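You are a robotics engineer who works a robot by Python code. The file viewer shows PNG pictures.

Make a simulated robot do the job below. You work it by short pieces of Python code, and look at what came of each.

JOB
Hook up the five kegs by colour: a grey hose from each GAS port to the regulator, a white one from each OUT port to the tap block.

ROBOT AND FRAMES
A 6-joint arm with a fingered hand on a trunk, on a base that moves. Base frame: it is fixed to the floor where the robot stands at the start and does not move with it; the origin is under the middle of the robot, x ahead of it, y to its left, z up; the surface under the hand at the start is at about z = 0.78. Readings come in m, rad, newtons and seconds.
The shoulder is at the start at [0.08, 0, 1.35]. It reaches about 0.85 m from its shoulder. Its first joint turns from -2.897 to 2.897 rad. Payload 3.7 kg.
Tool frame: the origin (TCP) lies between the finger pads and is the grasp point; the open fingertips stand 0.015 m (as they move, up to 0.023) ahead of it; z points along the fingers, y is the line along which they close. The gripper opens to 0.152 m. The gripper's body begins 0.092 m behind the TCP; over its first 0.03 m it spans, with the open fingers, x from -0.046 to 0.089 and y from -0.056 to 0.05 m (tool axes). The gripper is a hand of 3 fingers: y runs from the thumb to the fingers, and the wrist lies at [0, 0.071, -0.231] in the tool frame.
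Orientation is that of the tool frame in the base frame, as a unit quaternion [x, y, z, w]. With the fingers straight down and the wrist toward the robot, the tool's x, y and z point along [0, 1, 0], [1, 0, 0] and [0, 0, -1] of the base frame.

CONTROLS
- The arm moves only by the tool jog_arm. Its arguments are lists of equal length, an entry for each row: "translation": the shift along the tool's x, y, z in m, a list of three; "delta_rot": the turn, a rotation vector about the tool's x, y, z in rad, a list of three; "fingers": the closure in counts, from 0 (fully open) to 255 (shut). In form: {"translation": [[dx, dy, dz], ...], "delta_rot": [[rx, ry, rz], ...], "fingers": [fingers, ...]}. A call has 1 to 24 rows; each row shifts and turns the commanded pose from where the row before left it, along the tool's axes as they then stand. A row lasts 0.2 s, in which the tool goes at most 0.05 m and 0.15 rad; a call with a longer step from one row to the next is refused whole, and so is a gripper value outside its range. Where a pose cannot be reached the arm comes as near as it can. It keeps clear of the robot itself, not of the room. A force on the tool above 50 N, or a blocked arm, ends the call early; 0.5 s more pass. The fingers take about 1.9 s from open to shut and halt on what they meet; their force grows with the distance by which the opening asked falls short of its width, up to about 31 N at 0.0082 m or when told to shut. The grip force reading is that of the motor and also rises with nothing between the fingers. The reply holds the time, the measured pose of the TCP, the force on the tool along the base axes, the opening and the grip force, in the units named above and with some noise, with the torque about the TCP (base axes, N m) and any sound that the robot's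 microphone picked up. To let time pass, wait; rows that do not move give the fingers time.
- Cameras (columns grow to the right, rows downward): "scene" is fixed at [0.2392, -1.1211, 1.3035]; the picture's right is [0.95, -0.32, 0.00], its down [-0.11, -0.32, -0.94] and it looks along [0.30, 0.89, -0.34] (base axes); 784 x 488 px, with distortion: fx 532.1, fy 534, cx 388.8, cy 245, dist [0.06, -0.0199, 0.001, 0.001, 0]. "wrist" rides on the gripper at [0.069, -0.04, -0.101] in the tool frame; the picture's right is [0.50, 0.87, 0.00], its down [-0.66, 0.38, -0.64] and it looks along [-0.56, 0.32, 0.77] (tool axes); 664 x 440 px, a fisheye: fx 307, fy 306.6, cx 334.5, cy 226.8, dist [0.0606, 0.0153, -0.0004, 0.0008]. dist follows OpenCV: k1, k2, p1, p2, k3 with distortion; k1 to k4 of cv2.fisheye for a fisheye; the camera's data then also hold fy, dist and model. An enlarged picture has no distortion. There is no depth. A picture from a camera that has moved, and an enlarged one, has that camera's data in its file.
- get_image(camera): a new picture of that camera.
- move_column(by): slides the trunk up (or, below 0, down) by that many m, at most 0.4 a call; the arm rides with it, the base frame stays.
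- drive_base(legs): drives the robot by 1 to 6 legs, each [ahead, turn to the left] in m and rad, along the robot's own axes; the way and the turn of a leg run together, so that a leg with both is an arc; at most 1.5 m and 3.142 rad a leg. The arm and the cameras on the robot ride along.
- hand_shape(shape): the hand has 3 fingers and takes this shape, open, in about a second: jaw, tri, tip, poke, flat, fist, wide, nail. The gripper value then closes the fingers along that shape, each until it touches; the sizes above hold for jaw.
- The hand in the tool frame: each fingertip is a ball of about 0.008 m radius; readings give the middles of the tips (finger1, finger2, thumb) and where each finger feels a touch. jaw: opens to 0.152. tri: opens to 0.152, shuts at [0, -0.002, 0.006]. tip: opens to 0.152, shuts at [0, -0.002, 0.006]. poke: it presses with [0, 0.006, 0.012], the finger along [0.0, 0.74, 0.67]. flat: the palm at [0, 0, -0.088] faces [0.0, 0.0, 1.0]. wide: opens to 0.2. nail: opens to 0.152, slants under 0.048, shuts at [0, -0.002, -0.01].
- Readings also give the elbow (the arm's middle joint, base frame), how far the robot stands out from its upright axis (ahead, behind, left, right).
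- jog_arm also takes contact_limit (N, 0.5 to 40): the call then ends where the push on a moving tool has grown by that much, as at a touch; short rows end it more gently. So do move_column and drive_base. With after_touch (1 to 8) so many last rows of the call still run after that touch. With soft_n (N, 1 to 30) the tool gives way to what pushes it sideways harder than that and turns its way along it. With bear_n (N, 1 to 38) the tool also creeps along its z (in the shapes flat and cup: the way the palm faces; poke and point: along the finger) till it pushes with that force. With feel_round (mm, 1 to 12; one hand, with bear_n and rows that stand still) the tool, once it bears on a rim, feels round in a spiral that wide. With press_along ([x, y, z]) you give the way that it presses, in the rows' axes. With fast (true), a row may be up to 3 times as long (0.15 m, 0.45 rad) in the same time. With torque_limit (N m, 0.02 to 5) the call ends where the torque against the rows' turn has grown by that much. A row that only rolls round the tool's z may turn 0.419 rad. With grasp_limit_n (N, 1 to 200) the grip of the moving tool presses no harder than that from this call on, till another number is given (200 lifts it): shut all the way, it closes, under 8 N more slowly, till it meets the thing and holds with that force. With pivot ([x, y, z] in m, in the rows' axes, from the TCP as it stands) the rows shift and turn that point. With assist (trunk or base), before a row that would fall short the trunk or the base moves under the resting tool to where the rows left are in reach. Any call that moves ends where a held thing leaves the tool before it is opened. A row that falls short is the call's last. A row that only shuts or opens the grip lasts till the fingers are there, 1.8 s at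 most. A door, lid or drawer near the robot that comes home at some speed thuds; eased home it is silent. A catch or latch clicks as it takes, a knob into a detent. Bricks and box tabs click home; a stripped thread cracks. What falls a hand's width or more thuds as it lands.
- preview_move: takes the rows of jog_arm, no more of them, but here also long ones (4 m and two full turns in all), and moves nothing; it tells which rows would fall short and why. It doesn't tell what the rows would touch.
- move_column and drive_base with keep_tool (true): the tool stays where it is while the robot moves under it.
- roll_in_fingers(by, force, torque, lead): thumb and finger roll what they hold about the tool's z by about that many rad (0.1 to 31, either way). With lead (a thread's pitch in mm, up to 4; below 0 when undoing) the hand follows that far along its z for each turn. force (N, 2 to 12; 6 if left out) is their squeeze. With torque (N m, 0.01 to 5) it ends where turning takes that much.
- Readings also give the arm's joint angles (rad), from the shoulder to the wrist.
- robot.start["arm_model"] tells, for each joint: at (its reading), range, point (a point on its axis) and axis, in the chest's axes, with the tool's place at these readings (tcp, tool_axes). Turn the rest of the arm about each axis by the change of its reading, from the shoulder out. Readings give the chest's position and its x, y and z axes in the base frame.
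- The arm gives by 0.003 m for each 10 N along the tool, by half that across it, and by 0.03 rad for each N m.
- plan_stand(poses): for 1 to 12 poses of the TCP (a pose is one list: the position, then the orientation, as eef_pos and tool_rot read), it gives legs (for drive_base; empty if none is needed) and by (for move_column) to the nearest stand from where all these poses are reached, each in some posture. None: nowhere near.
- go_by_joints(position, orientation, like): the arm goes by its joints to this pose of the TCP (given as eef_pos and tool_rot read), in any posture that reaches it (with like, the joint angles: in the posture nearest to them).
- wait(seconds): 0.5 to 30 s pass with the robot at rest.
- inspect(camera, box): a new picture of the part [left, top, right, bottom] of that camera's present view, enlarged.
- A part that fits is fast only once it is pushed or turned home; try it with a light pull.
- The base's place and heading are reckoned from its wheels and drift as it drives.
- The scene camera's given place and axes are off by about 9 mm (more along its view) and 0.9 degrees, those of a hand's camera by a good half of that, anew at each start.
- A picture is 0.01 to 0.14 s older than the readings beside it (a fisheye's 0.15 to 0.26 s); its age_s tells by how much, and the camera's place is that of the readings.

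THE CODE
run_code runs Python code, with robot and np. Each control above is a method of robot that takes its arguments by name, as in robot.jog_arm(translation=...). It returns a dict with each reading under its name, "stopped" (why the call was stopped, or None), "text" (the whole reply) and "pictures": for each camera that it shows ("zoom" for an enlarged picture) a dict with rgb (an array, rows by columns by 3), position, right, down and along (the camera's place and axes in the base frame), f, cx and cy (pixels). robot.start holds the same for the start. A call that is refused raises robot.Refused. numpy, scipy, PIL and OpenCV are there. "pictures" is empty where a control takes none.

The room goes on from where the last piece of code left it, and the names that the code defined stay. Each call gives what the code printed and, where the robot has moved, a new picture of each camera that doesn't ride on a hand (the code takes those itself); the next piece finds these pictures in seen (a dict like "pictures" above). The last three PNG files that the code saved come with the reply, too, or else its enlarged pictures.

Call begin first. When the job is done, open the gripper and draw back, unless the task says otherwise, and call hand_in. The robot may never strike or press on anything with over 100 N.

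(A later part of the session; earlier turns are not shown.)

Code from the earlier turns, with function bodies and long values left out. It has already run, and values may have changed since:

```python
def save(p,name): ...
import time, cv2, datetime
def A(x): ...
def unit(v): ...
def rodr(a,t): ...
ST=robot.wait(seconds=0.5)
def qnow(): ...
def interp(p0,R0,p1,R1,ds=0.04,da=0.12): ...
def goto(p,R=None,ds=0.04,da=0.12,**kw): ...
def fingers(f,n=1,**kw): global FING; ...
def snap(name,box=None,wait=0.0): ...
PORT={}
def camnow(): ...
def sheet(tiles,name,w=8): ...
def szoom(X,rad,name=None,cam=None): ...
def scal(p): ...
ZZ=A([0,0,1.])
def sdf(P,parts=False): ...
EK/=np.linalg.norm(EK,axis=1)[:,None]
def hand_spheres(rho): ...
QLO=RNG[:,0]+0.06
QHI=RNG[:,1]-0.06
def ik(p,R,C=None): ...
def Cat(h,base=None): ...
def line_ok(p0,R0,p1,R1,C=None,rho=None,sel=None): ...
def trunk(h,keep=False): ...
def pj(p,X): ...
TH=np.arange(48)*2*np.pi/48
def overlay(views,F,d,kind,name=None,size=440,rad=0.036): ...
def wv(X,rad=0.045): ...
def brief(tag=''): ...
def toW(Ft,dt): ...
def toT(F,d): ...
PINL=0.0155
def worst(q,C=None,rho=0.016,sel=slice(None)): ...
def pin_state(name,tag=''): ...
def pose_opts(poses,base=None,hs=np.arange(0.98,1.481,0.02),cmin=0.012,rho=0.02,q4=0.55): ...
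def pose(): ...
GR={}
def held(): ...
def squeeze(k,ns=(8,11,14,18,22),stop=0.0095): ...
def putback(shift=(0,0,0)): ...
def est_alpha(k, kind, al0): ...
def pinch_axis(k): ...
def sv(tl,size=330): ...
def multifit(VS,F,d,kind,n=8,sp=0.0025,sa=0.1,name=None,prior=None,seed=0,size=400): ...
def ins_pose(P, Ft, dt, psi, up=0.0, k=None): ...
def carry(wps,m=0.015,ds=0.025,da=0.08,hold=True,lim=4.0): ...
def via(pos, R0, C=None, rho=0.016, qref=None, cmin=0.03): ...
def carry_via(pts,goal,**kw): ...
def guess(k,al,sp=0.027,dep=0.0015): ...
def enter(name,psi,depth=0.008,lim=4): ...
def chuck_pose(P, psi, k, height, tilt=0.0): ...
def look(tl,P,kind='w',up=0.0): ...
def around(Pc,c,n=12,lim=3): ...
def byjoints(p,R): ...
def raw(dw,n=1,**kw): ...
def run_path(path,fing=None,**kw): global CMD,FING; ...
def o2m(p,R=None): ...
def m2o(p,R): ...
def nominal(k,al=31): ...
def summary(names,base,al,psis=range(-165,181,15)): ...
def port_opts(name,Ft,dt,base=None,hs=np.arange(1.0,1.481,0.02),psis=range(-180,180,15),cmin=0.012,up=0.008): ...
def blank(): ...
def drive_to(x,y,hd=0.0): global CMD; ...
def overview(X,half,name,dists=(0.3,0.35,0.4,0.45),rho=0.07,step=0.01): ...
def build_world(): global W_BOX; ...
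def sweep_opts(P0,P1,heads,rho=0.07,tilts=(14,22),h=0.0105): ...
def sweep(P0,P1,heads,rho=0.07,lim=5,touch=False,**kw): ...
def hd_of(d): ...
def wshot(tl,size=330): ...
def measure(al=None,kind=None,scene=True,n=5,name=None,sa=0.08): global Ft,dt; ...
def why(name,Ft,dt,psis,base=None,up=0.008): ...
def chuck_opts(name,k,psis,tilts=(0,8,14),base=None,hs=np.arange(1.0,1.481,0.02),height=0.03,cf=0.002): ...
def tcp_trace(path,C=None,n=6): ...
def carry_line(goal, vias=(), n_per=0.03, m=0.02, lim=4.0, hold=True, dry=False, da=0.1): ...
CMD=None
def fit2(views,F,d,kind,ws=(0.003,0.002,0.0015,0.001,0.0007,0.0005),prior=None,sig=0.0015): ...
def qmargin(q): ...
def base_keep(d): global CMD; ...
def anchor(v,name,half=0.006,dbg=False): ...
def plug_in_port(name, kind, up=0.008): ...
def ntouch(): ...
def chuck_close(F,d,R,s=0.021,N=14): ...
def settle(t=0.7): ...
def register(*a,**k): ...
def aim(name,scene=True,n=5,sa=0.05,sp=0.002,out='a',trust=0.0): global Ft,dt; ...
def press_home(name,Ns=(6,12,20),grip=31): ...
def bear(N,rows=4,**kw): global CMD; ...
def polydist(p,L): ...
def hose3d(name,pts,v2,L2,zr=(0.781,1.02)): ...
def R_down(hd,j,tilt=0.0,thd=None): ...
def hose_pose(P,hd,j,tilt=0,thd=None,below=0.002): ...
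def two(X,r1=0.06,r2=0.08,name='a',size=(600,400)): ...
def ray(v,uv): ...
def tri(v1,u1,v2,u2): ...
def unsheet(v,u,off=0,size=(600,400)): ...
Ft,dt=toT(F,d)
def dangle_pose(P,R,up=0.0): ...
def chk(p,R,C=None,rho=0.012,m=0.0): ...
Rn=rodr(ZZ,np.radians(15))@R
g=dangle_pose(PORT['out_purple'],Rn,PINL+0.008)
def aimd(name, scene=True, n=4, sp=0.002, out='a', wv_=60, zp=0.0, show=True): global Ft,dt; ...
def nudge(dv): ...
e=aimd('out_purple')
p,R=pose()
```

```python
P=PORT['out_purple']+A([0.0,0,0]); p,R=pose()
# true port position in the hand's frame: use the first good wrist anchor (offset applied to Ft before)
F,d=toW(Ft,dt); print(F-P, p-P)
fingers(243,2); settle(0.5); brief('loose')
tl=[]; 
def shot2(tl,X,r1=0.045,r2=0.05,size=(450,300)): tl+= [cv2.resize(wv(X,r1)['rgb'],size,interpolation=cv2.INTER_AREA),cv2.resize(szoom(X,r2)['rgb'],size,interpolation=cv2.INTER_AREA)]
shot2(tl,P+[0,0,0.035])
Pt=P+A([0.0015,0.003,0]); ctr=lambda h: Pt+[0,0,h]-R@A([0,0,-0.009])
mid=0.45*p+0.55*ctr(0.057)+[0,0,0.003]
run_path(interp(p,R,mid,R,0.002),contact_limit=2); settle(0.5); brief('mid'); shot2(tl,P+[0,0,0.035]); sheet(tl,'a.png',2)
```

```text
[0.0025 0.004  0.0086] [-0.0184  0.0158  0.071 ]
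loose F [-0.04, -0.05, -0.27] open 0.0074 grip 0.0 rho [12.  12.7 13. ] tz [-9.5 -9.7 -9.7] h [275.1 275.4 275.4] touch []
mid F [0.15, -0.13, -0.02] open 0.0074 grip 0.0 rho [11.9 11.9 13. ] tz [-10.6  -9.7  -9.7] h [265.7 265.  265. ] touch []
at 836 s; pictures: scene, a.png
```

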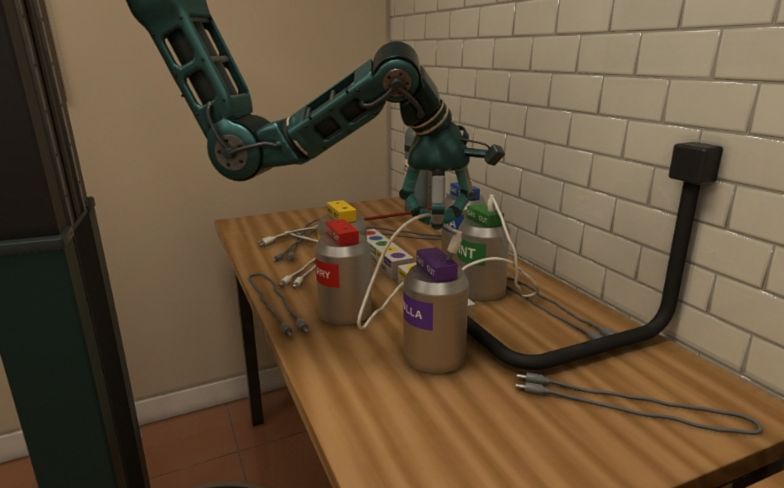

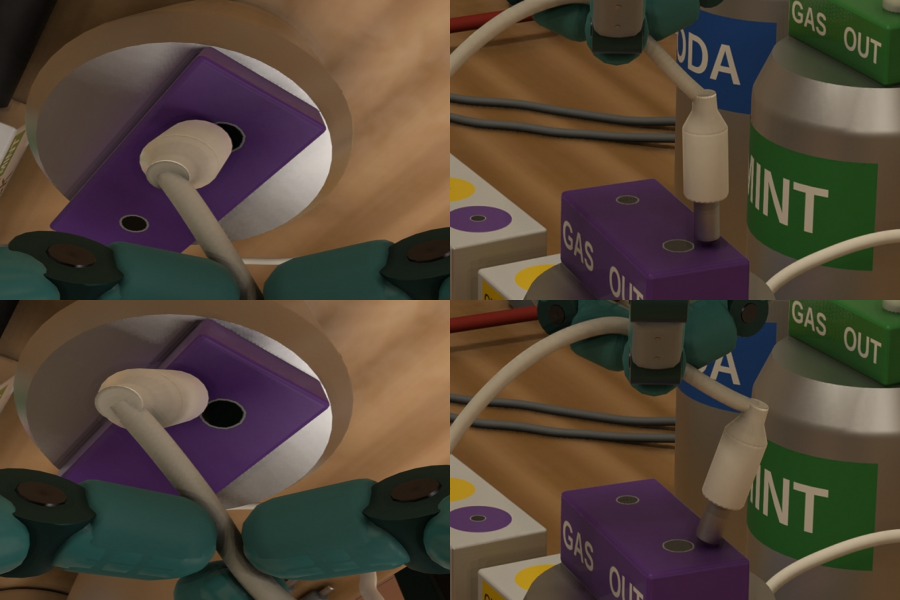

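```python
fingers(255,2,grasp_limit_n=2); settle(0.5); brief('shut')
p,R=pose(); run_path(interp(p,R,p+[0,-0.01,0.04],R,0.005),contact_limit=2); settle(0.5); brief('up')
two(pose()[0]+[0,0,-0.015],0.05,0.06);
for G in ([0.55,-0.55,1.10],[0.52,-0.62,1.10],[0.50,-0.68,1.08],[0.45,-0.68,1.08]):
    print(G,np.linalg.norm(A(G)-PORT['tap_purple']-[0,0,0.036]),line_ok(*pose(),A(G),R,rho=0.01),ik(A(G),R))
```

```text
shut F [0.28, 0.08, 0.44] open 0.0014 grip 2.0 rho [ 9.8 11.8 10.4] tz [-8.7 -8.2 -8.1] h [263.9 263.5 263.4] touch []
up F [0.11, -0.21, -0.07] open 0.0016 grip 1.9 rho [10.3 11.8 10.4] tz [-8.5 -8.2 -8.1] h [304.2 304.  303.9] touch []
[0.55, -0.55, 1.1] 0.4582712682338159 (np.float64(0.1021), np.float64(0.218)) [ 0.881   0.624   1.5297  0.6013 -1.7204  2.3376]
[0.52, -0.62, 1.1] 0.5248631877199706 (np.float64(0.1021), np.float64(0.212)) [ 1.014   0.7422  1.294   0.6459 -1.6924  2.1742]
[0.5, -0.68, 1.08] 0.5744641145582763 (np.float64(0.1021), np.float64(0.234)) [ 1.1015  0.8869  0.9186  0.6647 -1.5594  1.9682]
[0.45, -0.68, 1.08] 0.5905372302546236 (np.float64(0.1021), np.float64(0.191)) [ 1.1865  0.8041  1.0897  0.6877 -1.6794  1.9596]
at 840 s; pictures: scene, a.png
```

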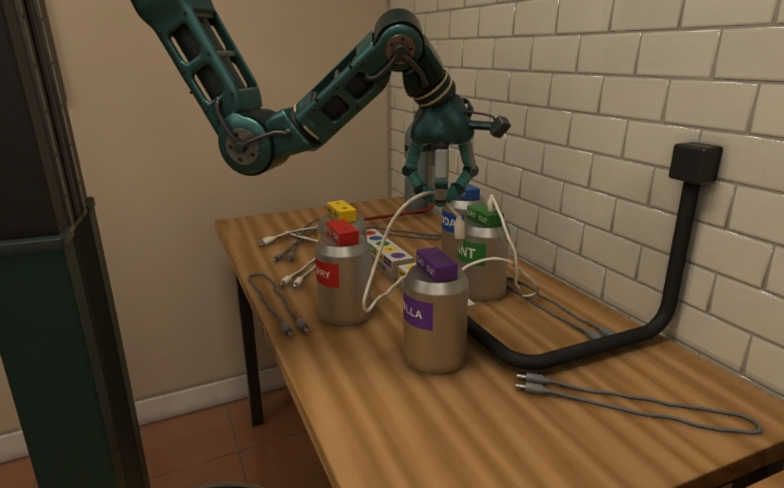

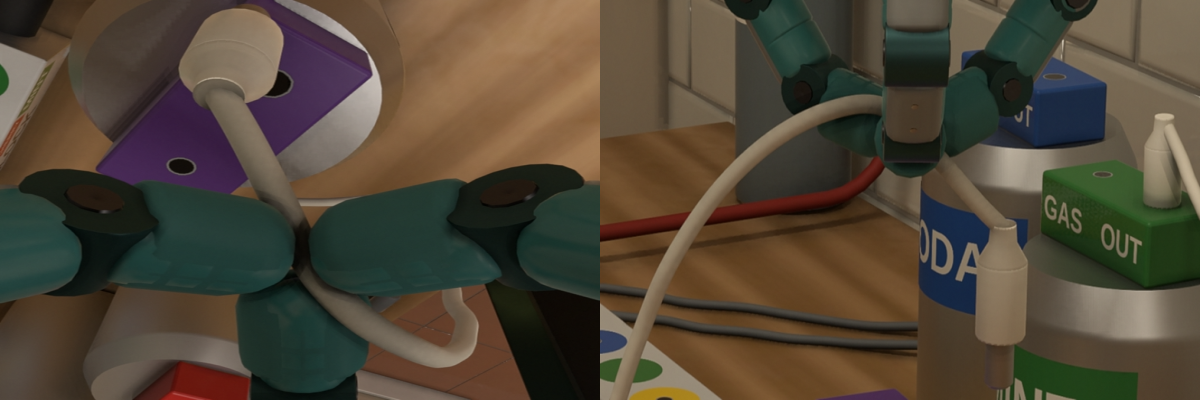

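```python
p,R=pose(); print([round(np.degrees(hd_of(R@e))) for e in EK], qnow(), QLO,QHI)
Anc=PORT['tap_purple']+[0,0,0.04]
out=[]
for az in range(-140,-70,10):
  for el in (15,22,30,38):
    u=A([np.cos(np.radians(az))*np.cos(np.radians(el)),np.sin(np.radians(az))*np.cos(np.radians(el)),np.sin(np.radians(el))])
    c=sdf(Anc+np.linspace(0.06,0.6,40)[:,None]*u).min()
    if c<0.012: continue
    for ps_ in (0,-20,-40,-60):
      for tl_ in (0,20,35):
        Rn=rodr(np.cross(unit(A([u[0],u[1],0])),ZZ),np.radians(tl_))@rodr(ZZ,np.radians(ps_))@R
        qs=[ik(Anc+L*u,Rn) for L in (0.48,0.56,0.64)]
        if any(q is None for q in qs): continue
        m=min(min(qmargin(q),q[2]-0.55) for q in qs)
        if m>0.05 and min(q[5] for q in qs)>0: out.append((az,el,ps_,tl_,round(m,2),round(c,3)))
for o in out: print(o)
blank()
```

```text
[-112, 128, 8] [ 0.564  0.36   1.908  0.447 -1.691  2.615] [-2.8023 -1.0919  0.38   -2.8023 -1.9471 -2.942 ] [ 2.8023  2.1042  2.5056  2.8023 -0.15    2.942 ]
(-130, 22, -20, 35, np.float64(0.19), np.float64(0.02))
(-130, 22, -40, 0, np.float64(0.1), np.float64(0.02))
(-130, 22, -40, 20, np.float64(0.19), np.float64(0.02))
(-130, 22, -40, 35, np.float64(0.17), np.float64(0.02))
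(-130, 30, -40, 35, np.float64(0.07), np.float64(0.021))
(-110, 38, -20, 35, np.float64(0.12), np.float64(0.02))
(-110, 38, -40, 20, np.float64(0.09), np.float64(0.02))
(-110, 38, -40, 35, np.float64(0.16), np.float64(0.02))
(-100, 30, 0, 20, np.float64(0.38), np.float64(0.027))
(-100, 30, 0, 35, np.float64(0.48), np.float64(0.027))
(-100, 30, -20, 0, np.float64(0.09), np.float64(0.027))
(-100, 30, -20, 20, np.float64(0.4), np.float64(0.027))
(-100, 30, -20, 35, np.float64(0.43), np.float64(0.027))
(-100, 38, 0, 0, np.float64(0.16), np.float64(0.038))
(-100, 38, 0, 20, np.float64(0.16), np.float64(0.038))
(-100, 38, 0, 35, np.float64(0.23), np.float64(0.038))
(-100, 38, -20, 0, np.float64(0.2), np.float64(0.038))
(-100, 38, -20, 20, np.float64(0.29), np.float64(0.038))
(-100, 38, -20, 35, np.float64(0.4), np.float64(0.038))
(-100, 38, -40, 35, np.float64(0.06), np.float64(0.038))
(-90, 30, 0, 35, np.float64(0.31), np.float64(0.044))
(-90, 30, -20, 35, np.float64(0.36), np.float64(0.044))
(-90, 38, 0, 20, np.float64(0.34), np.float64(0.054))
(-90, 38, 0, 35, np.float64(0.49), np.float64(0.054))
(-90, 38, -20, 20, np.float64(0.28), np.float64(0.054))
(-90, 38, -20, 35, np.float64(0.33), np.float64(0.054))
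(-80, 38, 0, 35, np.float64(0.22), np.float64(0.054))
(-80, 38, -20, 35, np.float64(0.25), np.float64(0.054))
at 840 s; pictures: a.png
```

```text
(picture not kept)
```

```python
az,el=np.radians(-130),np.radians(22); u=A([np.cos(az)*np.cos(el),np.sin(az)*np.cos(el),np.sin(el)])
Rp=rodr(np.cross(unit(A([u[0],u[1],0])),ZZ),np.radians(30))@rodr(ZZ,np.radians(-40))@R
G=Anc+0.47*u+[0,0,0.02]; print(G,line_ok(*pose(),G,Rp,rho=0.01))
carry_line((G,Rp),lim=3,hold=False); settle(0.5); brief()
r=goto(Anc+0.53*u,Rp,ds=0.005,contact_limit=2.5); settle(0.5); brief(); print(np.linalg.norm(pose()[0]-Anc))
two(pose()[0]+[0,0,-0.015],0.05,0.06);
```

```text
[ 0.3821 -0.5057  1.0667] (np.float64(0.1005), np.float64(0.207))
carry: clearance 0.050 margin 0.21 (0, 1) 7
 F [0.12, 0.02, -0.4] open 0.0015 grip 1.9 rho [10.3 11.8 10.4] tz [-8.5 -8.2 -8.1] h [298.3 288.8 292.1] touch []
 F [0.85, 1.16, -0.61] open 0.0015 grip 2.0 rho [10.3 11.8 10.4] tz [-8.5 -8.2 -8.1] h [299.3 289.9 293.2] touch []
0.5290236079148273
at 857 s; pictures: scene, a.png
```

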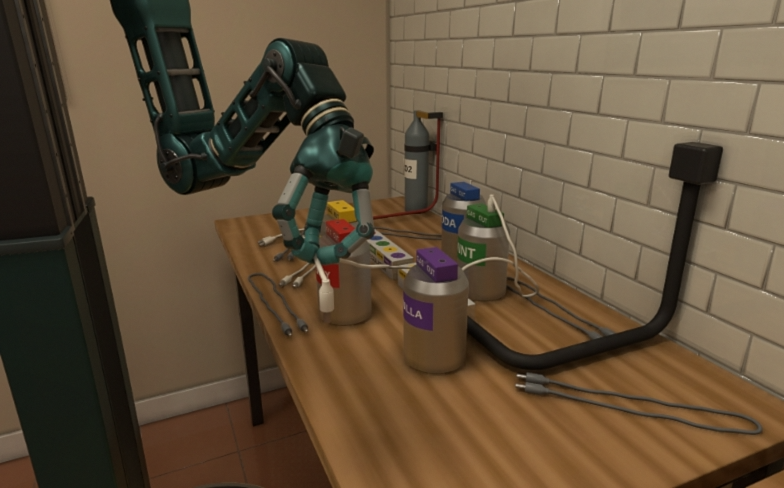

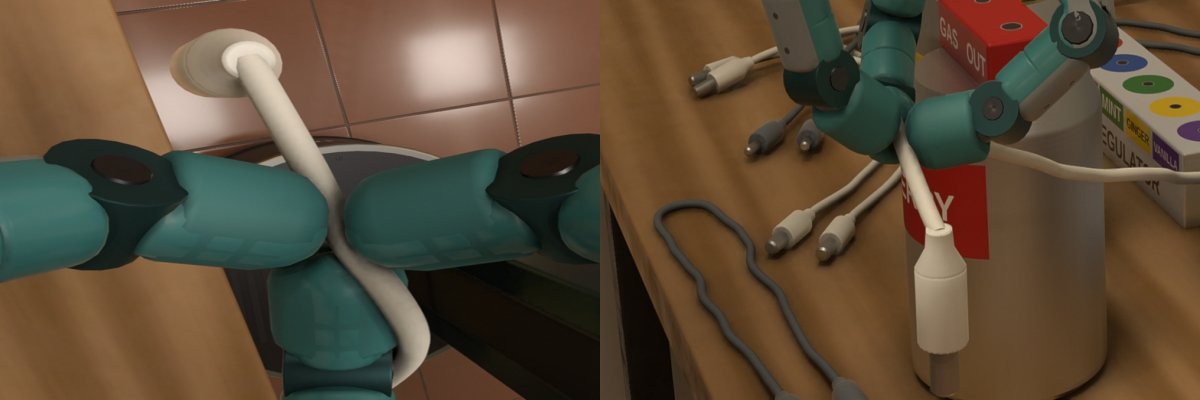

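```python
tl=[]
for L in (0.537,0.544):
    r=goto(Anc+L*u,Rp,ds=0.002,contact_limit=2.5); settle(0.5); brief(); print(np.linalg.norm(pose()[0]-Anc)); shot2(tl,pose()[0]+[0,0,-0.015],0.04,0.05)
    if r['stopped'] or np.linalg.norm(ST['mean force'])>3.5: break
sheet(tl,'a.png',2)
```

```text
F [2.71, 2.7, -1.88] open 0.0016 grip 2.1 rho [10.3 11.8 10.4] tz [-8.5 -8.2 -8.1] h [304.1 294.7 298. ] touch []
0.5354699625436986
at 859 s; pictures: scene, a.png
```

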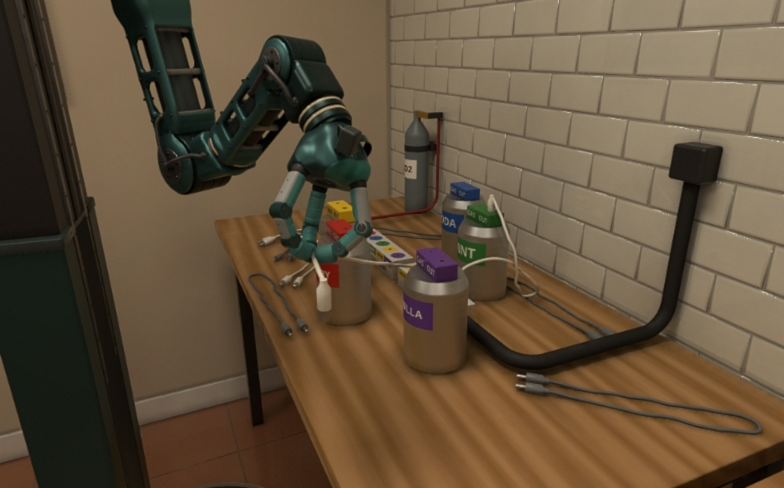

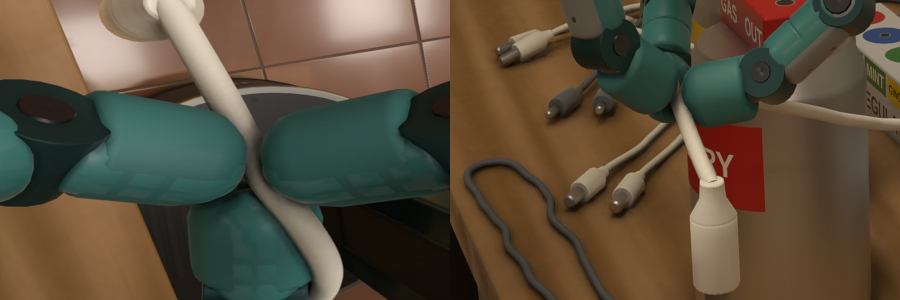

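```python
r=goto(Anc+0.50*u,Rp,ds=0.005); settle(0.5); brief()
def pull_opts(Anc,jx,Ls=(0.46,0.53,0.60),base=None,azs=range(-180,180,10),els=(-15,-8,0,8,15,22,30,38),hs=np.arange(1.24,1.481,0.04),cl=0.015,rises=(20,35),devs=(-25,0,25),s0=0.06):
    # the hose leaves through the gap opposite finger jx, rising toward the palm
    out=[]
    for az in azs:
      for el in els:
        a,e=np.radians([az,el]); u=A([np.cos(a)*np.cos(e),np.sin(a)*np.cos(e),np.sin(e)])
        c=sdf(Anc+np.linspace(s0,Ls[-1],40)[:,None]*u).min()
        if c<cl: continue
        for rise in rises:
          for dev in devs:
            Rn=R_down(a+np.radians(dev),jx,el+rise,a)
            o=pose_opts([(Anc+L*u,Rn) for L in Ls],base,hs,0.03,0.012)
            if not o: continue
            H=hand_spheres(0.012)
            if min((sdf(Anc+L*u+H[:,:3]@Rn.T)-H[:,3]).min() for L in Ls)<0.03: continue
            b=max(o); out.append((round(b[0]-abs(dev)*0.004-abs(el+rise)*0.002,2),az,el,rise,dev,b[1],round(c,3),ik(Anc+Ls[1]*u,Rn,Cat(b[1],base)).round(2).tolist()))
    return sorted(out,reverse=True)
o=pull_opts(Anc,2)
for x in o[:25]: print(x)
print(qnow()); blank()
```

```text
F [0.25, 0.04, -0.09] open 0.0015 grip 1.8 rho [10.3 11.8 10.4] tz [-8.5 -8.2 -8.1] h [289.4 280.  283.3] touch []
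(0.54, 110, 8, 20, 0, 1.32, np.float64(0.041), [-0.81, 0.68, 1.17, 1.06, -1.29, 2.01])
(0.53, 110, 15, 20, 0, 1.4, np.float64(0.041), [-0.75, 0.62, 1.14, 1.23, -1.26, 1.86])
(0.52, 120, 22, 20, 0, 1.48, np.float64(0.017), [-0.7, 0.4, 1.35, 1.4, -1.44, 1.78])
(0.52, 110, 22, 20, 0, 1.48, np.float64(0.045), [-0.68, 0.57, 1.06, 1.41, -1.27, 1.68])
(0.52, 100, 22, 20, 0, 1.36, np.float64(0.054), [-0.64, 0.78, 1.12, 1.28, -1.2, 1.99])
(0.52, -90, 22, 20, 0, 1.28, np.float64(0.033), [0.48, 0.92, 1.14, -1.19, -1.21, -2.17])
(0.5, 120, 30, 20, 0, 1.36, np.float64(0.037), [-0.59, 0.53, 1.75, 1.54, -1.53, 2.29])
(0.5, 110, 30, 20, 0, 1.48, np.float64(0.055), [-0.58, 0.53, 1.28, 1.52, -1.36, 1.81])
(0.5, 110, 15, 35, 0, 1.4, np.float64(0.041), [-0.69, 0.58, 1.0, 1.57, -1.25, 1.58])
(0.5, 100, 30, 20, 0, 1.48, np.float64(0.055), [-0.56, 0.68, 1.01, 1.53, -1.21, 1.69])
(0.5, 90, 30, 20, 0, 1.32, np.float64(0.055), [-0.52, 0.92, 1.12, 1.32, -1.12, 2.1])
(0.5, -90, 30, 20, 0, 1.44, np.float64(0.044), [0.4, 0.74, 1.04, -1.48, -1.16, -1.79])
(0.5, -100, 30, 20, 0, 1.48, np.float64(0.027), [0.43, 0.58, 1.18, -1.52, -1.3, -1.77])
(0.49, 120, 22, 35, 0, 1.48, np.float64(0.017), [-0.65, 0.4, 1.13, 1.7, -1.47, 1.52])
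(0.49, 110, 22, 35, 0, 1.44, np.float64(0.045), [-0.63, 0.55, 1.03, 1.69, -1.31, 1.55])
(0.49, 100, 22, 35, 0, 1.36, np.float64(0.054), [-0.6, 0.71, 1.03, 1.63, -1.15, 1.71])
(0.49, -90, 22, 35, 0, 1.28, np.float64(0.033), [0.44, 0.81, 1.13, -1.52, -1.1, -1.93])
(0.48, 120, 38, 20, 0, 1.36, np.float64(0.056), [-0.47, 0.59, 1.79, 1.72, -1.52, 2.38])
(0.48, 110, 38, 20, 0, 1.48, np.float64(0.056), [-0.47, 0.52, 1.41, 1.67, -1.43, 1.91])
(0.48, 100, 38, 20, 0, 1.48, np.float64(0.056), [-0.46, 0.62, 1.22, 1.64, -1.28, 1.81])
(0.48, 90, 38, 20, 0, 1.48, np.float64(0.056), [-0.43, 0.74, 1.0, 1.65, -1.14, 1.69])
(0.48, 80, 38, 20, 0, 1.36, np.float64(0.056), [-0.41, 0.93, 1.07, 1.46, -1.0, 1.99])
(0.48, -80, 38, 20, 0, 1.44, np.float64(0.054), [0.28, 0.79, 1.04, -1.59, -1.08, -1.79])
(0.48, -90, 38, 20, 0, 1.48, np.float64(0.054), [0.31, 0.66, 1.14, -1.64, -1.23, -1.77])
(0.48, -100, 38, 20, 0, 1.48, np.float64(0.038), [0.32, 0.56, 1.34, -1.65, -1.37, -1.88])
[ 0.81   0.037  2.185 -0.216 -1.466  2.623]
at 862 s; pictures: scene, a.png
```

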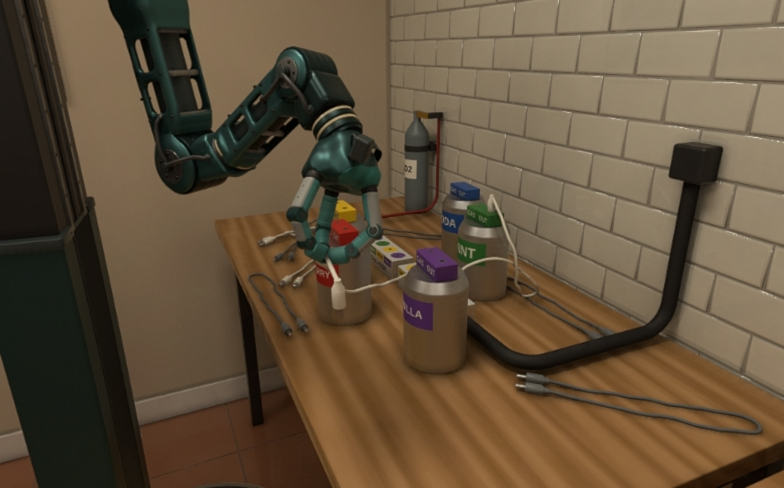

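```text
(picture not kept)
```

```python
fingers(255,2,grasp_limit_n=5)
az,el=np.radians(110),np.radians(22); u=A([np.cos(az)*np.cos(el),np.sin(az)*np.cos(el),np.sin(el)]); Rp=R_down(az,2,42,az)
G=Anc+0.45*u+[0,0,0.02]
carry_line((G,Rp),vias=[(0.52,-0.42,1.12),(0.63,-0.25,1.14),(0.63,0.0,1.13)],lim=None,hold=False,n_per=0.02); settle(0.5); brief()
save(camnow(),'b.png'); szoom(A([0.58,0.05,0.97]),0.2,'c');
```

```text
carry: clearance 0.050 margin 0.12 (0, 1) 45
 F [0.13, 0.08, -0.13] open 0.0006 grip 5.3 rho [10.3 10.1  9.7] tz [-8.5 -8.8 -7.7] h [283.8 284.2 292.8] touch []
at 876 s; pictures: scene, b.png, c.png
```

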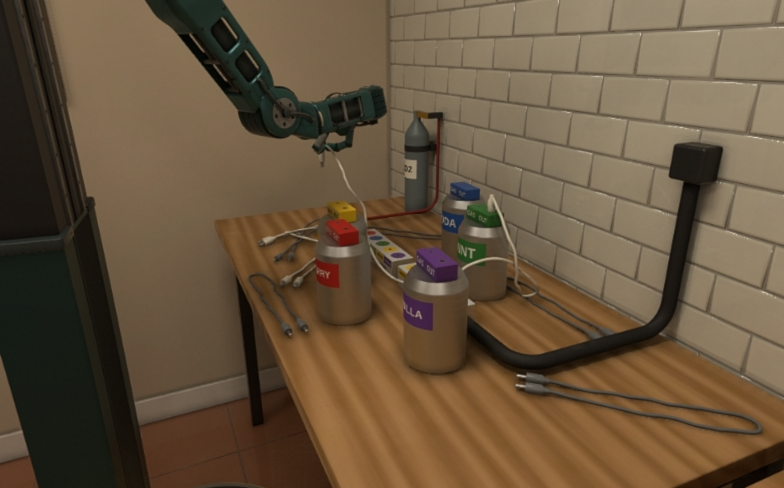

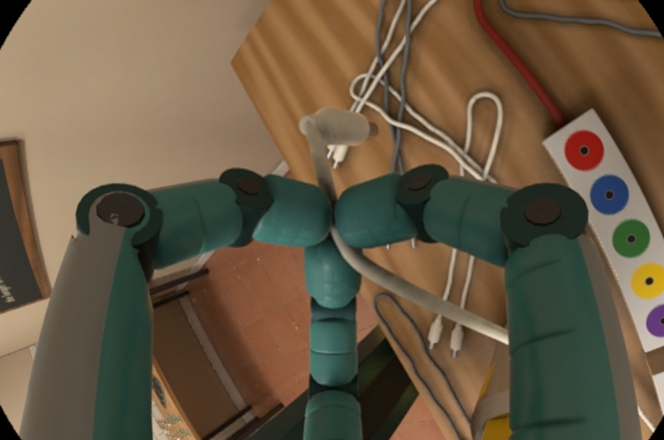

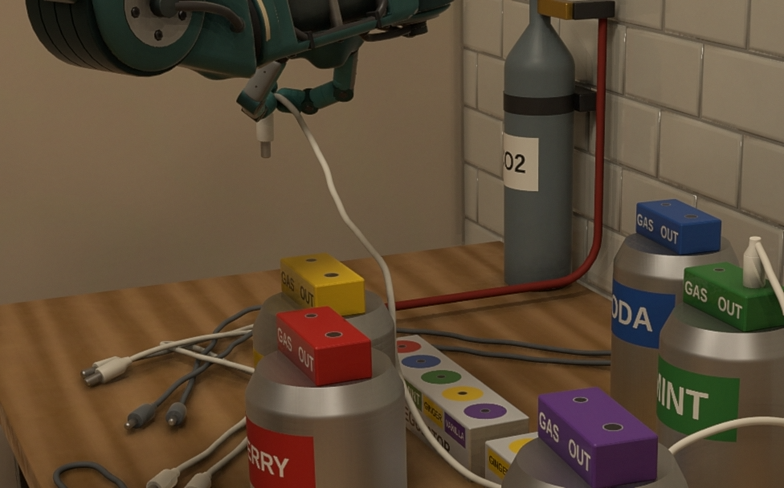

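```python
fingers(255,2,grasp_limit_n=1); r=goto(Anc+0.52*u,Rp,ds=0.006,contact_limit=2); settle(0.5); brief()
tl=[]
def wsh(tl,size=(400,300)): tl.append(cv2.resize(snap('x',[240,70,440,280])['rgb'],size,interpolation=cv2.INTER_AREA))
for L in np.arange(0.53,0.585,0.008):
    r=goto(Anc+L*u,Rp,ds=0.002,contact_limit=2.0); settle(0.5); print(round(np.linalg.norm(pose()[0]-Anc),4),ST['mean force'],ST['opening']); wsh(tl,(300,300))
    if r['stopped'] or np.linalg.norm(ST['mean force'])>2.5: break
sheet(tl,'a.png',4)
```

```text
F [0.18, -0.22, -0.46] open 0.0006 grip 1.3 rho [10.3 10.1  9.7] tz [-8.5 -8.8 -7.7] h [288.8 289.2 297.8] touch []
0.5298 [0.01, -0.2, -0.25] 0.0006
0.5385 [-0.06, 0.0, -0.22] 0.0006
0.5442 [0.2, -0.64, -0.79] 0.0006
0.5534 [0.78, -1.51, -0.63] 0.0009
STOP: stopped in row 5: the force on the tool changed by as much as was asked; the commanded pos
goto err [-0.0023  0.0028  0.0021] [-0.004  -0.0011  0.0005]
0.5593 [1.34, -2.17, -1.74] 0.001
at 892 s; pictures: scene, a.png
```

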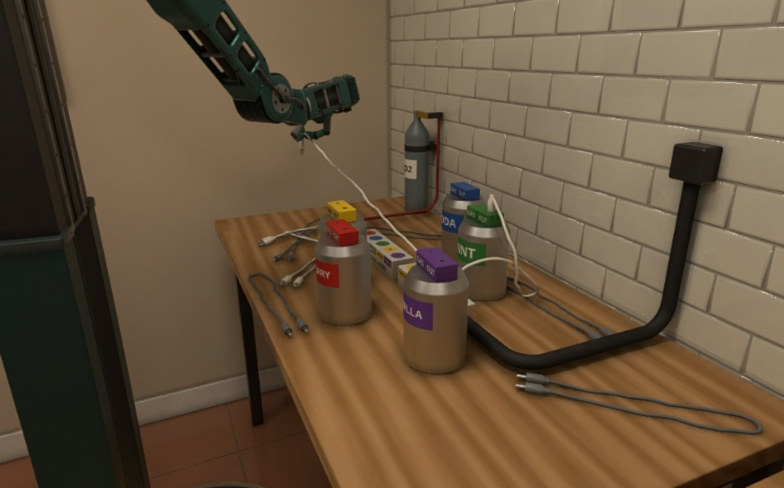

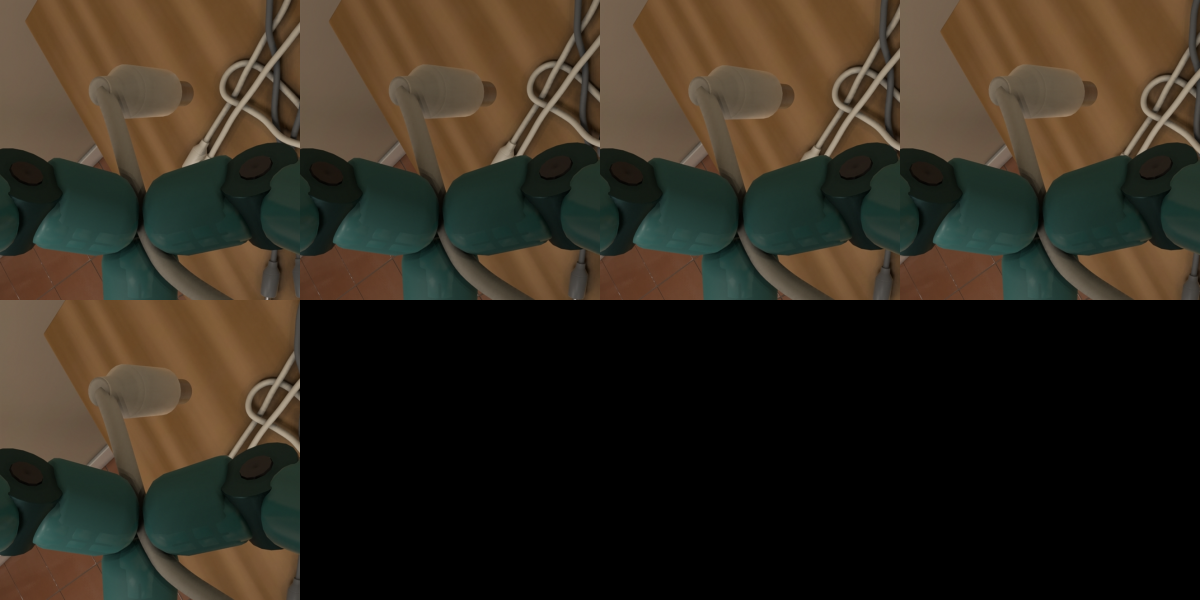

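```python
r=goto(Anc+0.545*u,Rp,ds=0.004); fingers(246,2,grasp_limit_n=5); settle(0.5); brief('loose')
tl=[]; wsh(tl,(300,300))
for L in np.arange(0.553,0.60,0.008):
    r=goto(Anc+L*u,Rp,ds=0.002,contact_limit=2.0); settle(0.5); print(round(np.linalg.norm(pose()[0]-Anc),4),ST['mean force'],ST['opening']); wsh(tl,(300,300))
    if r['stopped'] or np.linalg.norm(ST['mean force'])>1.8: break
sheet(tl,'a.png',4)
```

```text
loose F [0.08, -0.27, -0.32] open 0.006 grip 0.0 rho [12.  11.9 10.8] tz [-10.3 -10.   -9.8] h [298.2 297.4 309. ] touch []
0.5518 [0.41, -0.59, -0.56] 0.0051
STOP: stopped in row 5: the force on the tool changed by as much as was asked; the commanded pos
0.5586 [0.94, -2.46, -1.5] 0.0055
at 902 s; pictures: scene, a.png
```

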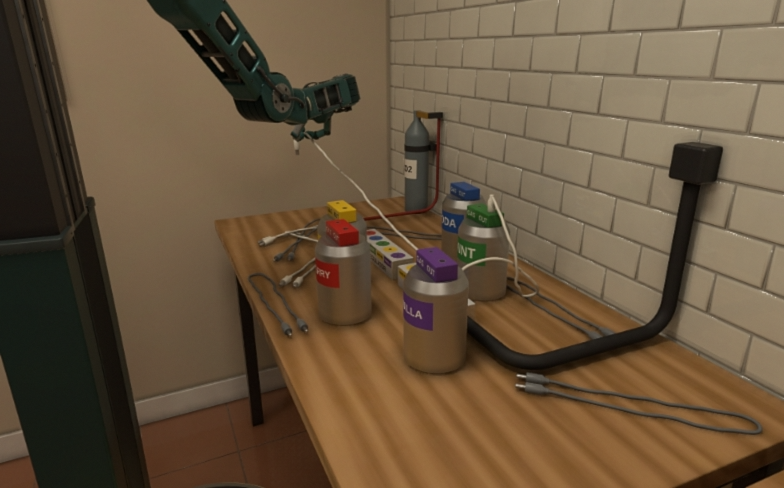

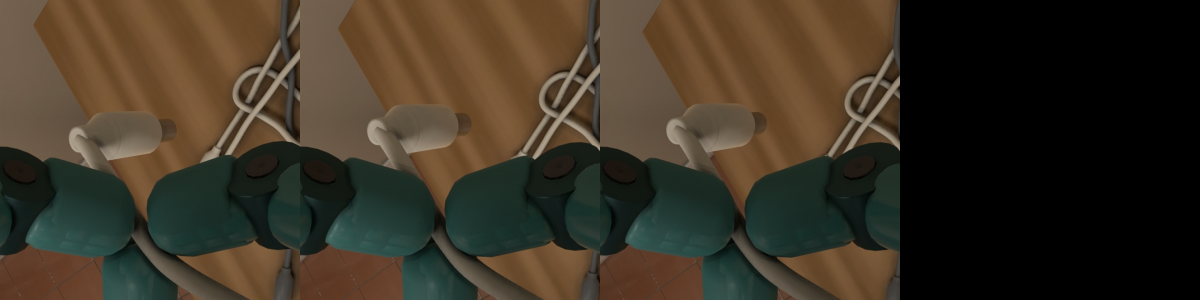

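```python
r=goto(Anc+0.54*u,Rp,ds=0.004); fingers(255,2,grasp_limit_n=2)
Rq=R_down(az,2,72,az); tipc=A([0,0,-0.009]); Pc=pose()[0]+Rp@tipc
for L in (0.53,0.60): q=ik(Anc+L*u,Rq); print(q,qmargin(q),worst(q,None,0.012))
c=(Pc-Rq@tipc,Rq); chk(*c); r=around(Pc,c,8,2.5); settle(0.5); brief()
fingers(246,2,grasp_limit_n=5); settle(0.5); brief('loose')
tl=[]; wsh(tl,(300,300)); L0=np.linalg.norm(pose()[0]-Anc)
for L in np.arange(L0+0.008,0.60,0.008):
    r=goto(Anc+L*u,Rq,ds=0.002,contact_limit=2.0); settle(0.5); print(round(np.linalg.norm(pose()[0]-Anc),4),ST['mean force'],ST['opening']); wsh(tl,(300,300))
    if r['stopped'] or np.linalg.norm(ST['mean force'])>1.8: break
sheet(tl,'a.png',4)
```

```text
Traceback (most recent call last):
  File "code152", line 3, in <module>
    for L in (0.53,0.60): q=ik(Anc+L*u,Rq); print(q,qmargin(q),worst(q,None,0.012))
                                                    ~~~~~~~^^^
  File "code100", line 4, in qmargin
    m=np.minimum(q-QLO,QHI-q).min(); ex=0.08+np.cos(q[0])*(0.3413*np.sin(q[1])+0.035*np.cos(q[1]))
                 ~^~~~
TypeError: unsupported operand type(s) for -: 'NoneType' and 'float'
at 907 s; pictures: scene
```

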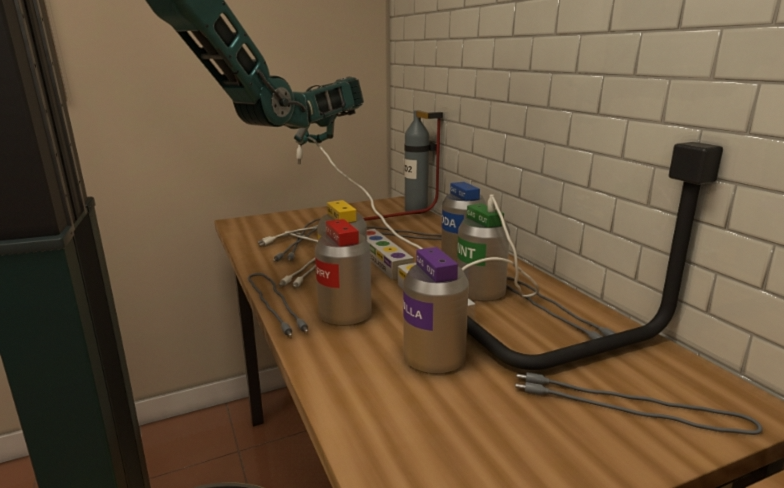

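```python
o=pose_opts([pose(),(Anc+0.53*u,Rq),(Anc+0.60*u,Rq)],rho=0.012,cmin=0.03); print(o); h=max(o)[1]; trunk(h,keep=True)
Pc=pose()[0]+pose()[1]@tipc
c=(Pc-Rq@tipc,Rq); chk(*c); r=around(Pc,c,8,2.5); settle(0.5); brief()
fingers(246,2,grasp_limit_n=5); settle(0.5); brief('loose')
tl=[]; wsh(tl,(300,300)); L0=np.linalg.norm(pose()[0]-Anc)
for L in np.arange(L0+0.008,0.60,0.008):
    r=goto(Anc+L*u,Rq,ds=0.002,contact_limit=2.0); settle(0.5); print(round(np.linalg.norm(pose()[0]-Anc),4),ST['mean force'],ST['opening']); wsh(tl,(300,300))
    if r['stopped'] or np.linalg.norm(ST['mean force'])>1.8: break
sheet(tl,'a.png',4)
```

```text
[(0.487, 1.3, 0.54, 0.031), (0.53, 1.32, 0.56, 0.038), (0.576, 1.34, 0.58, 0.046), (0.6, 1.36, 0.58, 0.053), (0.6, 1.38, 0.5, 0.057), (0.6, 1.4, 0.4, 0.062), (0.584, 1.42, 0.28, 0.062), (0.429, 1.44, 0.13, 0.062)]
 F [0.29, -0.52, -0.09] open 0.0 grip 2.0 rho [11.   9.9  5.4] tz [ -7.3  -7.8 -10.2] h [295.2 295.5 305.9] touch []
loose F [0.17, -0.14, -0.19] open 0.0059 grip 0.0 rho [11.8 11.9 11.5] tz [ -9.9  -9.6 -10.5] h [294.7 294.4 311.6] touch []
0.5535 [-0.28, -1.18, -0.56] 0.005
0.5623 [0.92, -1.75, -1.2] 0.0055
at 920 s; pictures: scene, a.png
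```

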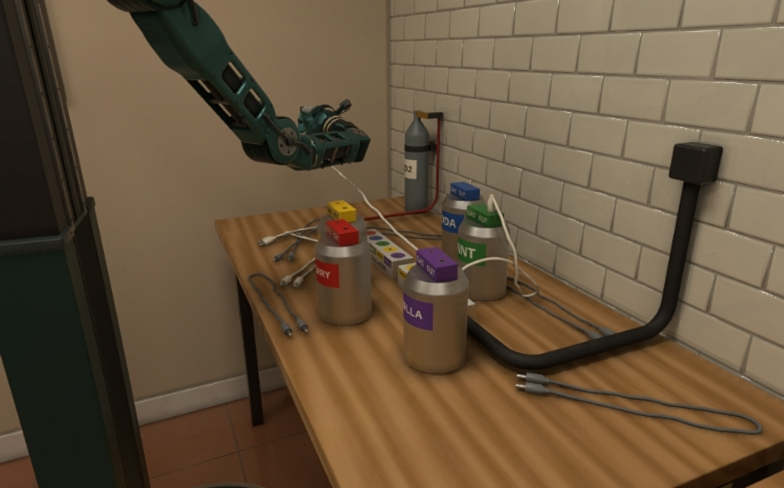

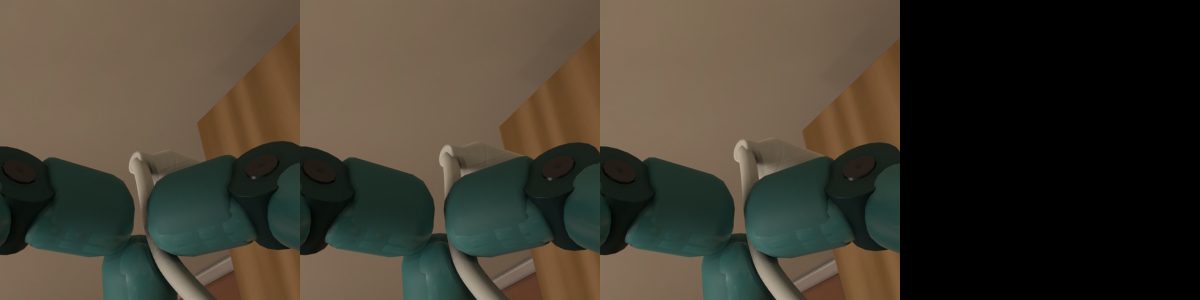

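```python
r=goto(Anc+0.535*u,Rq,ds=0.005); fingers(255,2,grasp_limit_n=7); settle(0.5); brief()
Pc=pose()[0]+pose()[1]@tipc; c=(Pc-0.04*u+[0,0,0.02]-Rp@tipc,Rp); chk(*c); goto(*c,ds=0.01,da=0.08); chk(*pose(),Cat(1.47)); trunk(1.47,keep=True)
Rn=R_down(np.radians(128),1); G=A([0.555,-0.385,1.10])
carry_line((G,Rn),vias=[(0.60,0.05,1.13),(0.60,-0.2,1.14)],lim=None,hold=False,n_per=0.02); settle(1.0); brief()
v,s=two(pose()[0]+[0,0,-0.03],0.06,0.09)
```

```text
F [-0.25, -0.32, -0.24] open 0.0002 grip 7.0 rho [ 9.1 10.1  3.4] tz [ -9.9 -10.1 -10. ] h [290.6 290.4 298.6] touch []
carry: clearance 0.050 margin 0.14 (0, 1) 34
 F [-0.12, -0.08, -0.29] open 0.0002 grip 6.7 rho [ 9.3 10.1  3.4] tz [ -8.4 -10.1 -10. ] h [326.9 328.7 328.6] touch []
at 938 s; pictures: scene, a.png
```

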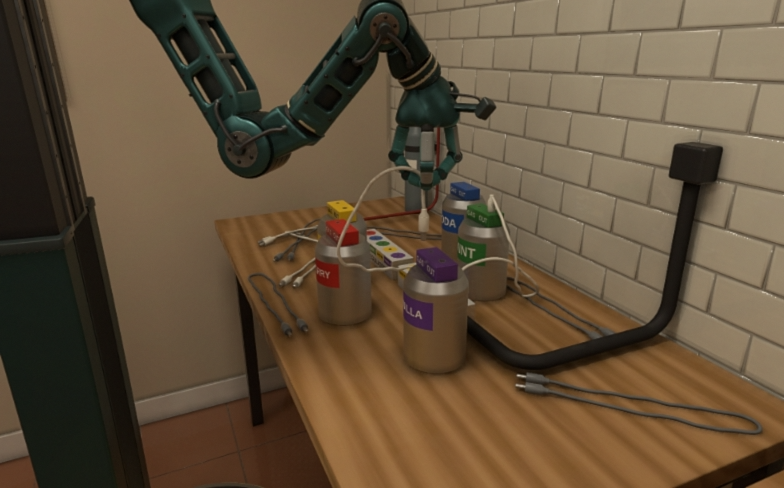

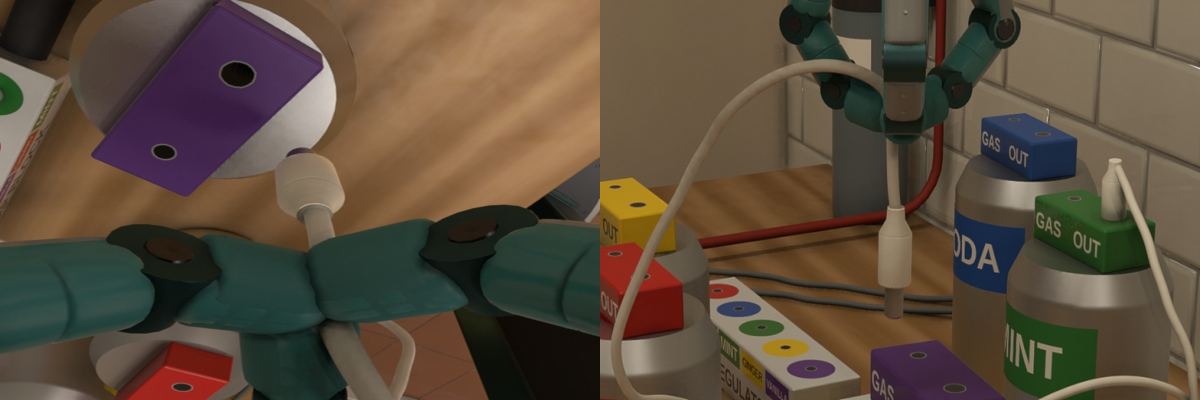

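```python
ANC={}
def anchored(v,name,cam):
    a=anchor(v,name); X=PORT[name]
    if a is not None and (a['_anch'][2]>0.44 or (name,cam) not in ANC):
        o,d=ray(v,pj(a,X[None])[0]); ANC[name,cam]=o+d*(X[2]-o[2])/d[2]-X
    if (name,cam) not in ANC: return v
    q=dict(v); dl=pj(v,(X+ANC[name,cam])[None])[0]-pj(v,X[None])[0]; q['cx']+=dl[0]; q['cy']+=dl[1]; return q
def ringed(v,F,d,name,size=420,rad=0.042):
    P=PORT[name]; t=overlay([v],F,d,GR['kind'],size=size,rad=rad)[0]; sc=v['f']/np.linalg.norm(F-v['position']); c=pj(v,(F-0.008*d)[None])[0]; k=size/(2*rad*sc)
    for u in (pj(v,P+(0.0044 if name[:3] in('gas','reg') else 0.0057)*np.c_[np.cos(TH[::3]),np.sin(TH[::3]),0*TH[::3]])-c)*k+size/2: cv2.circle(t,(int(round(u[0])),int(round(u[1]))),1,(0,255,255),-1)
    return t
def aimd(name,scene=True,n=4,sp=0.002,out='a',wv_=60,zp=0.0,show=True):
    global Ft,dt
    settle(0.8); F,d=toW(Ft,dt); d=-ZZ; P=PORT[name]; mid=(F+P)/2+[0,0,0.008]; rad=0.035+0.5*np.linalg.norm(F-P)
    vs=[anchored(wv(mid,rad),name,'w')]+([anchored(scal(szoom(mid,rad)),name,'s')] if scene else [])
    print('  anchors',{k[1]:np.round(x*1000,1).tolist() for k,x in ANC.items() if k[0]==name})
    F0=F.copy(); pr=lambda F,d:np.r_[d[:2]*wv_,(F-F0)[2]*1000*zp]
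    F,d=multifit(vs,F,d,GR['kind'],n=n,sa=0.01,sp=sp,prior=pr); Ft,dt=toT(F,d); pin_state(name,'aim')
    if show: sheet([ringed(v,F,d,name) for v in vs],out+'.png',len(vs))
    return F+PINL*d-P
T,e=tri(v,unsheet(v,(318,213)),s,unsheet(s,(895,207),600)); print(T,e)
Ft,dt=toT(T-[0,0,0.0365],-ZZ)
g=dangle_pose(PORT['out_purple'],Rn,PINL+0.018); chk(*g); r=goto(g[0]+[-0.008,0,0],Rn,ds=0.008,contact_limit=3)
e=aimd('out_purple',show=False)
nudge([-e[0],-e[1],0.004-e[2]]); e=aimd('out_purple')
```

```text
[ 0.5515 -0.3869  1.0661] 0.001197494529870287
  anchors {'w': [2.0, 1.5, 0.0], 's': [2.0, 2.0, 0.0]}
  fit 232 tip [ 573.9 -391.1  993. ] [ 0.0065  0.0018 -1.    ] [(95, 108, 111), (141, 182, 182)] [[-1.0, 0.9]]
  fit 231 tip [ 573.9 -391.1  993. ] [ 0.0062  0.0018 -1.    ] [(94, 108, 109), (141, 182, 182)] [[-1.1, 0.9]]
aim tip xy [-7.6 -0.3] depth -18.2 tilt 0.4 F [0.36, -0.31, -0.16] grip 6.8 0.0002 []
  anchors {'w': [2.0, 1.5, 0.0], 's': [2.0, 1.9, 0.0]}
  fit 227 tip [ 579.9 -392.8  978.1] [-0.0096 -0.006  -0.9999] [(74, 103, 110), (154, 181, 181)] [[-0.8, -0.4]]
  fit 224 tip [ 579.9 -392.8  978.1] [-0.0096 -0.0062 -0.9999] [(72, 102, 107), (153, 180, 180)] [[-0.7, -0.4]]
aim tip xy [-1.6 -2.1] depth -3.3 tilt 0.6 F [-0.05, 0.25, -0.42] grip 6.8 0.0002 []
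at 946 s; pictures: scene, a.png
```

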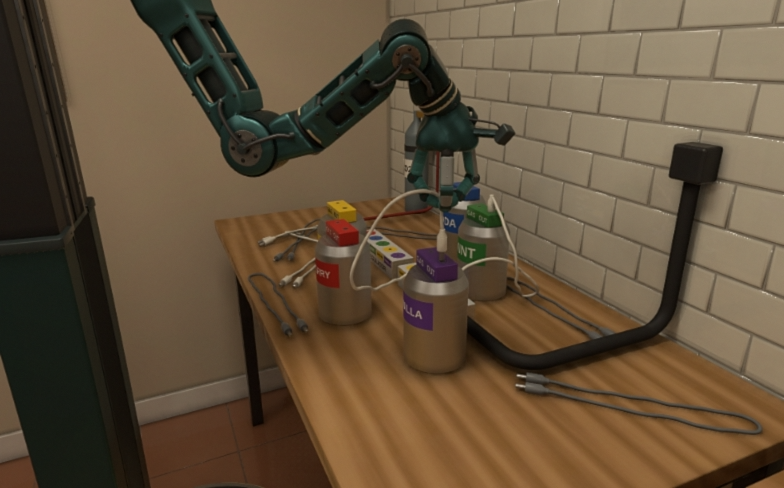

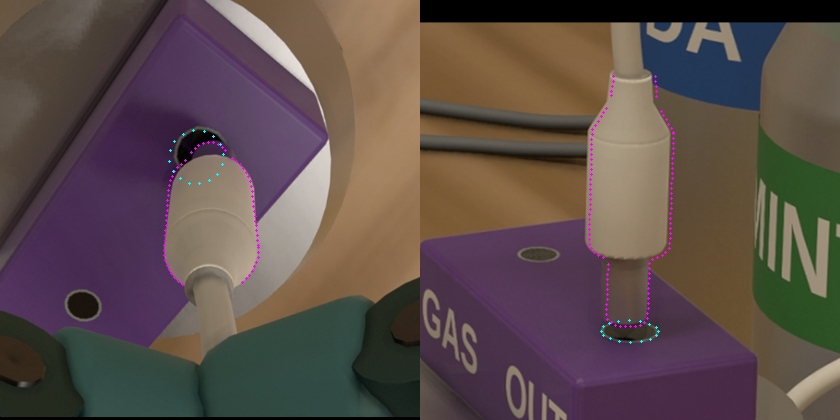

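```python
nudge([0.0013,0.0017,-0.001]); settle(0.8); tl=[]; P=PORT['out_purple']; shot2(tl,P+[0,0,0.03])
p,R=pose(); r=run_path(interp(p,R,p+[0,0,-0.011],R,0.001),contact_limit=3); settle(0.8); brief(); print(pose()[0]-p); shot2(tl,P+[0,0,0.03]); sheet(tl,'a.png',2)
```

```text
F [-0.28, 0.33, 1.15] open 0.0002 grip 6.5 rho [ 9.3 10.1  3.4] tz [ -8.4 -10.1 -10. ] h [280.8 282.6 282.5] touch []
[ 0.001  -0.0003 -0.0099]
at 951 s; pictures: scene, a.png
```

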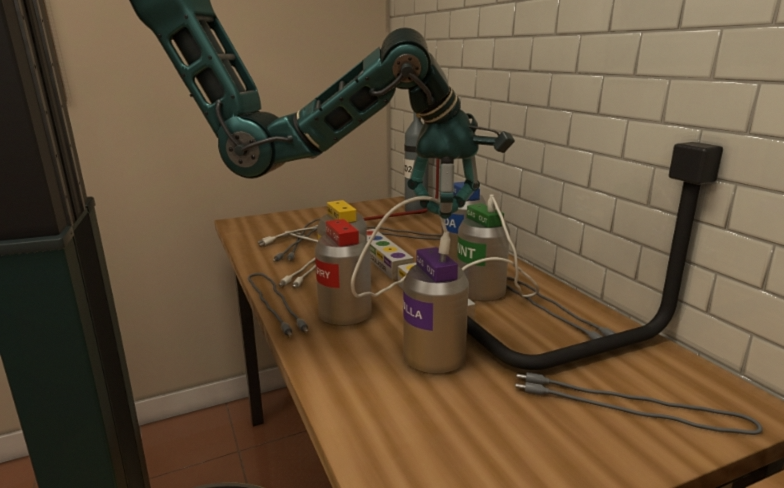

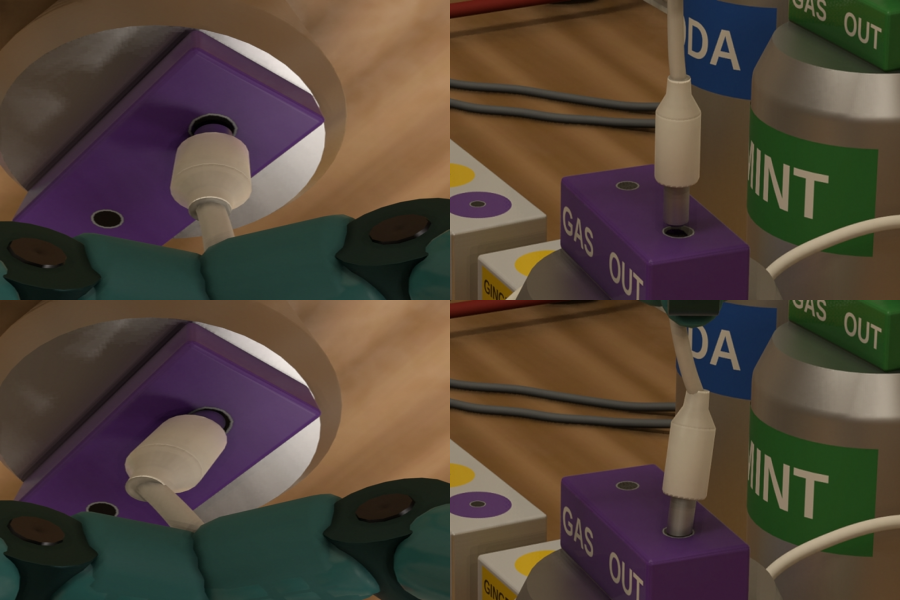

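```python
tl=[]
p,R=pose(); r=run_path(interp(p,R,p+[-0.001,0,0.003],R,0.001)); settle(0.8); brief(); shot2(tl,P+[0,0,0.03])
p,R=pose(); r=run_path(interp(p,R,p+[-0.001,-0.0005,0.002],R,0.001)); settle(0.8); brief(); shot2(tl,P+[0,0,0.03]); sheet(tl,'a.png',2); pin_state('out_purple')
```

```text
F [0.15, 0.01, 0.16] open 0.0002 grip 7.0 rho [ 9.3 10.1  3.4] tz [ -8.4 -10.1 -10. ] h [283.3 285.1 285. ] touch []
 F [-0.1, -0.03, -0.5] open 0.0002 grip 7.2 rho [ 9.3 10.1  3.4] tz [ -8.4 -10.1 -10. ] h [286.5 288.3 288.2] touch []
 tip xy [-0.8  0.4] depth 1.8 tilt 0.6 F [-0.1, -0.03, -0.5] grip 7.2 0.0002 []
at 955 s; pictures: scene, a.png
```

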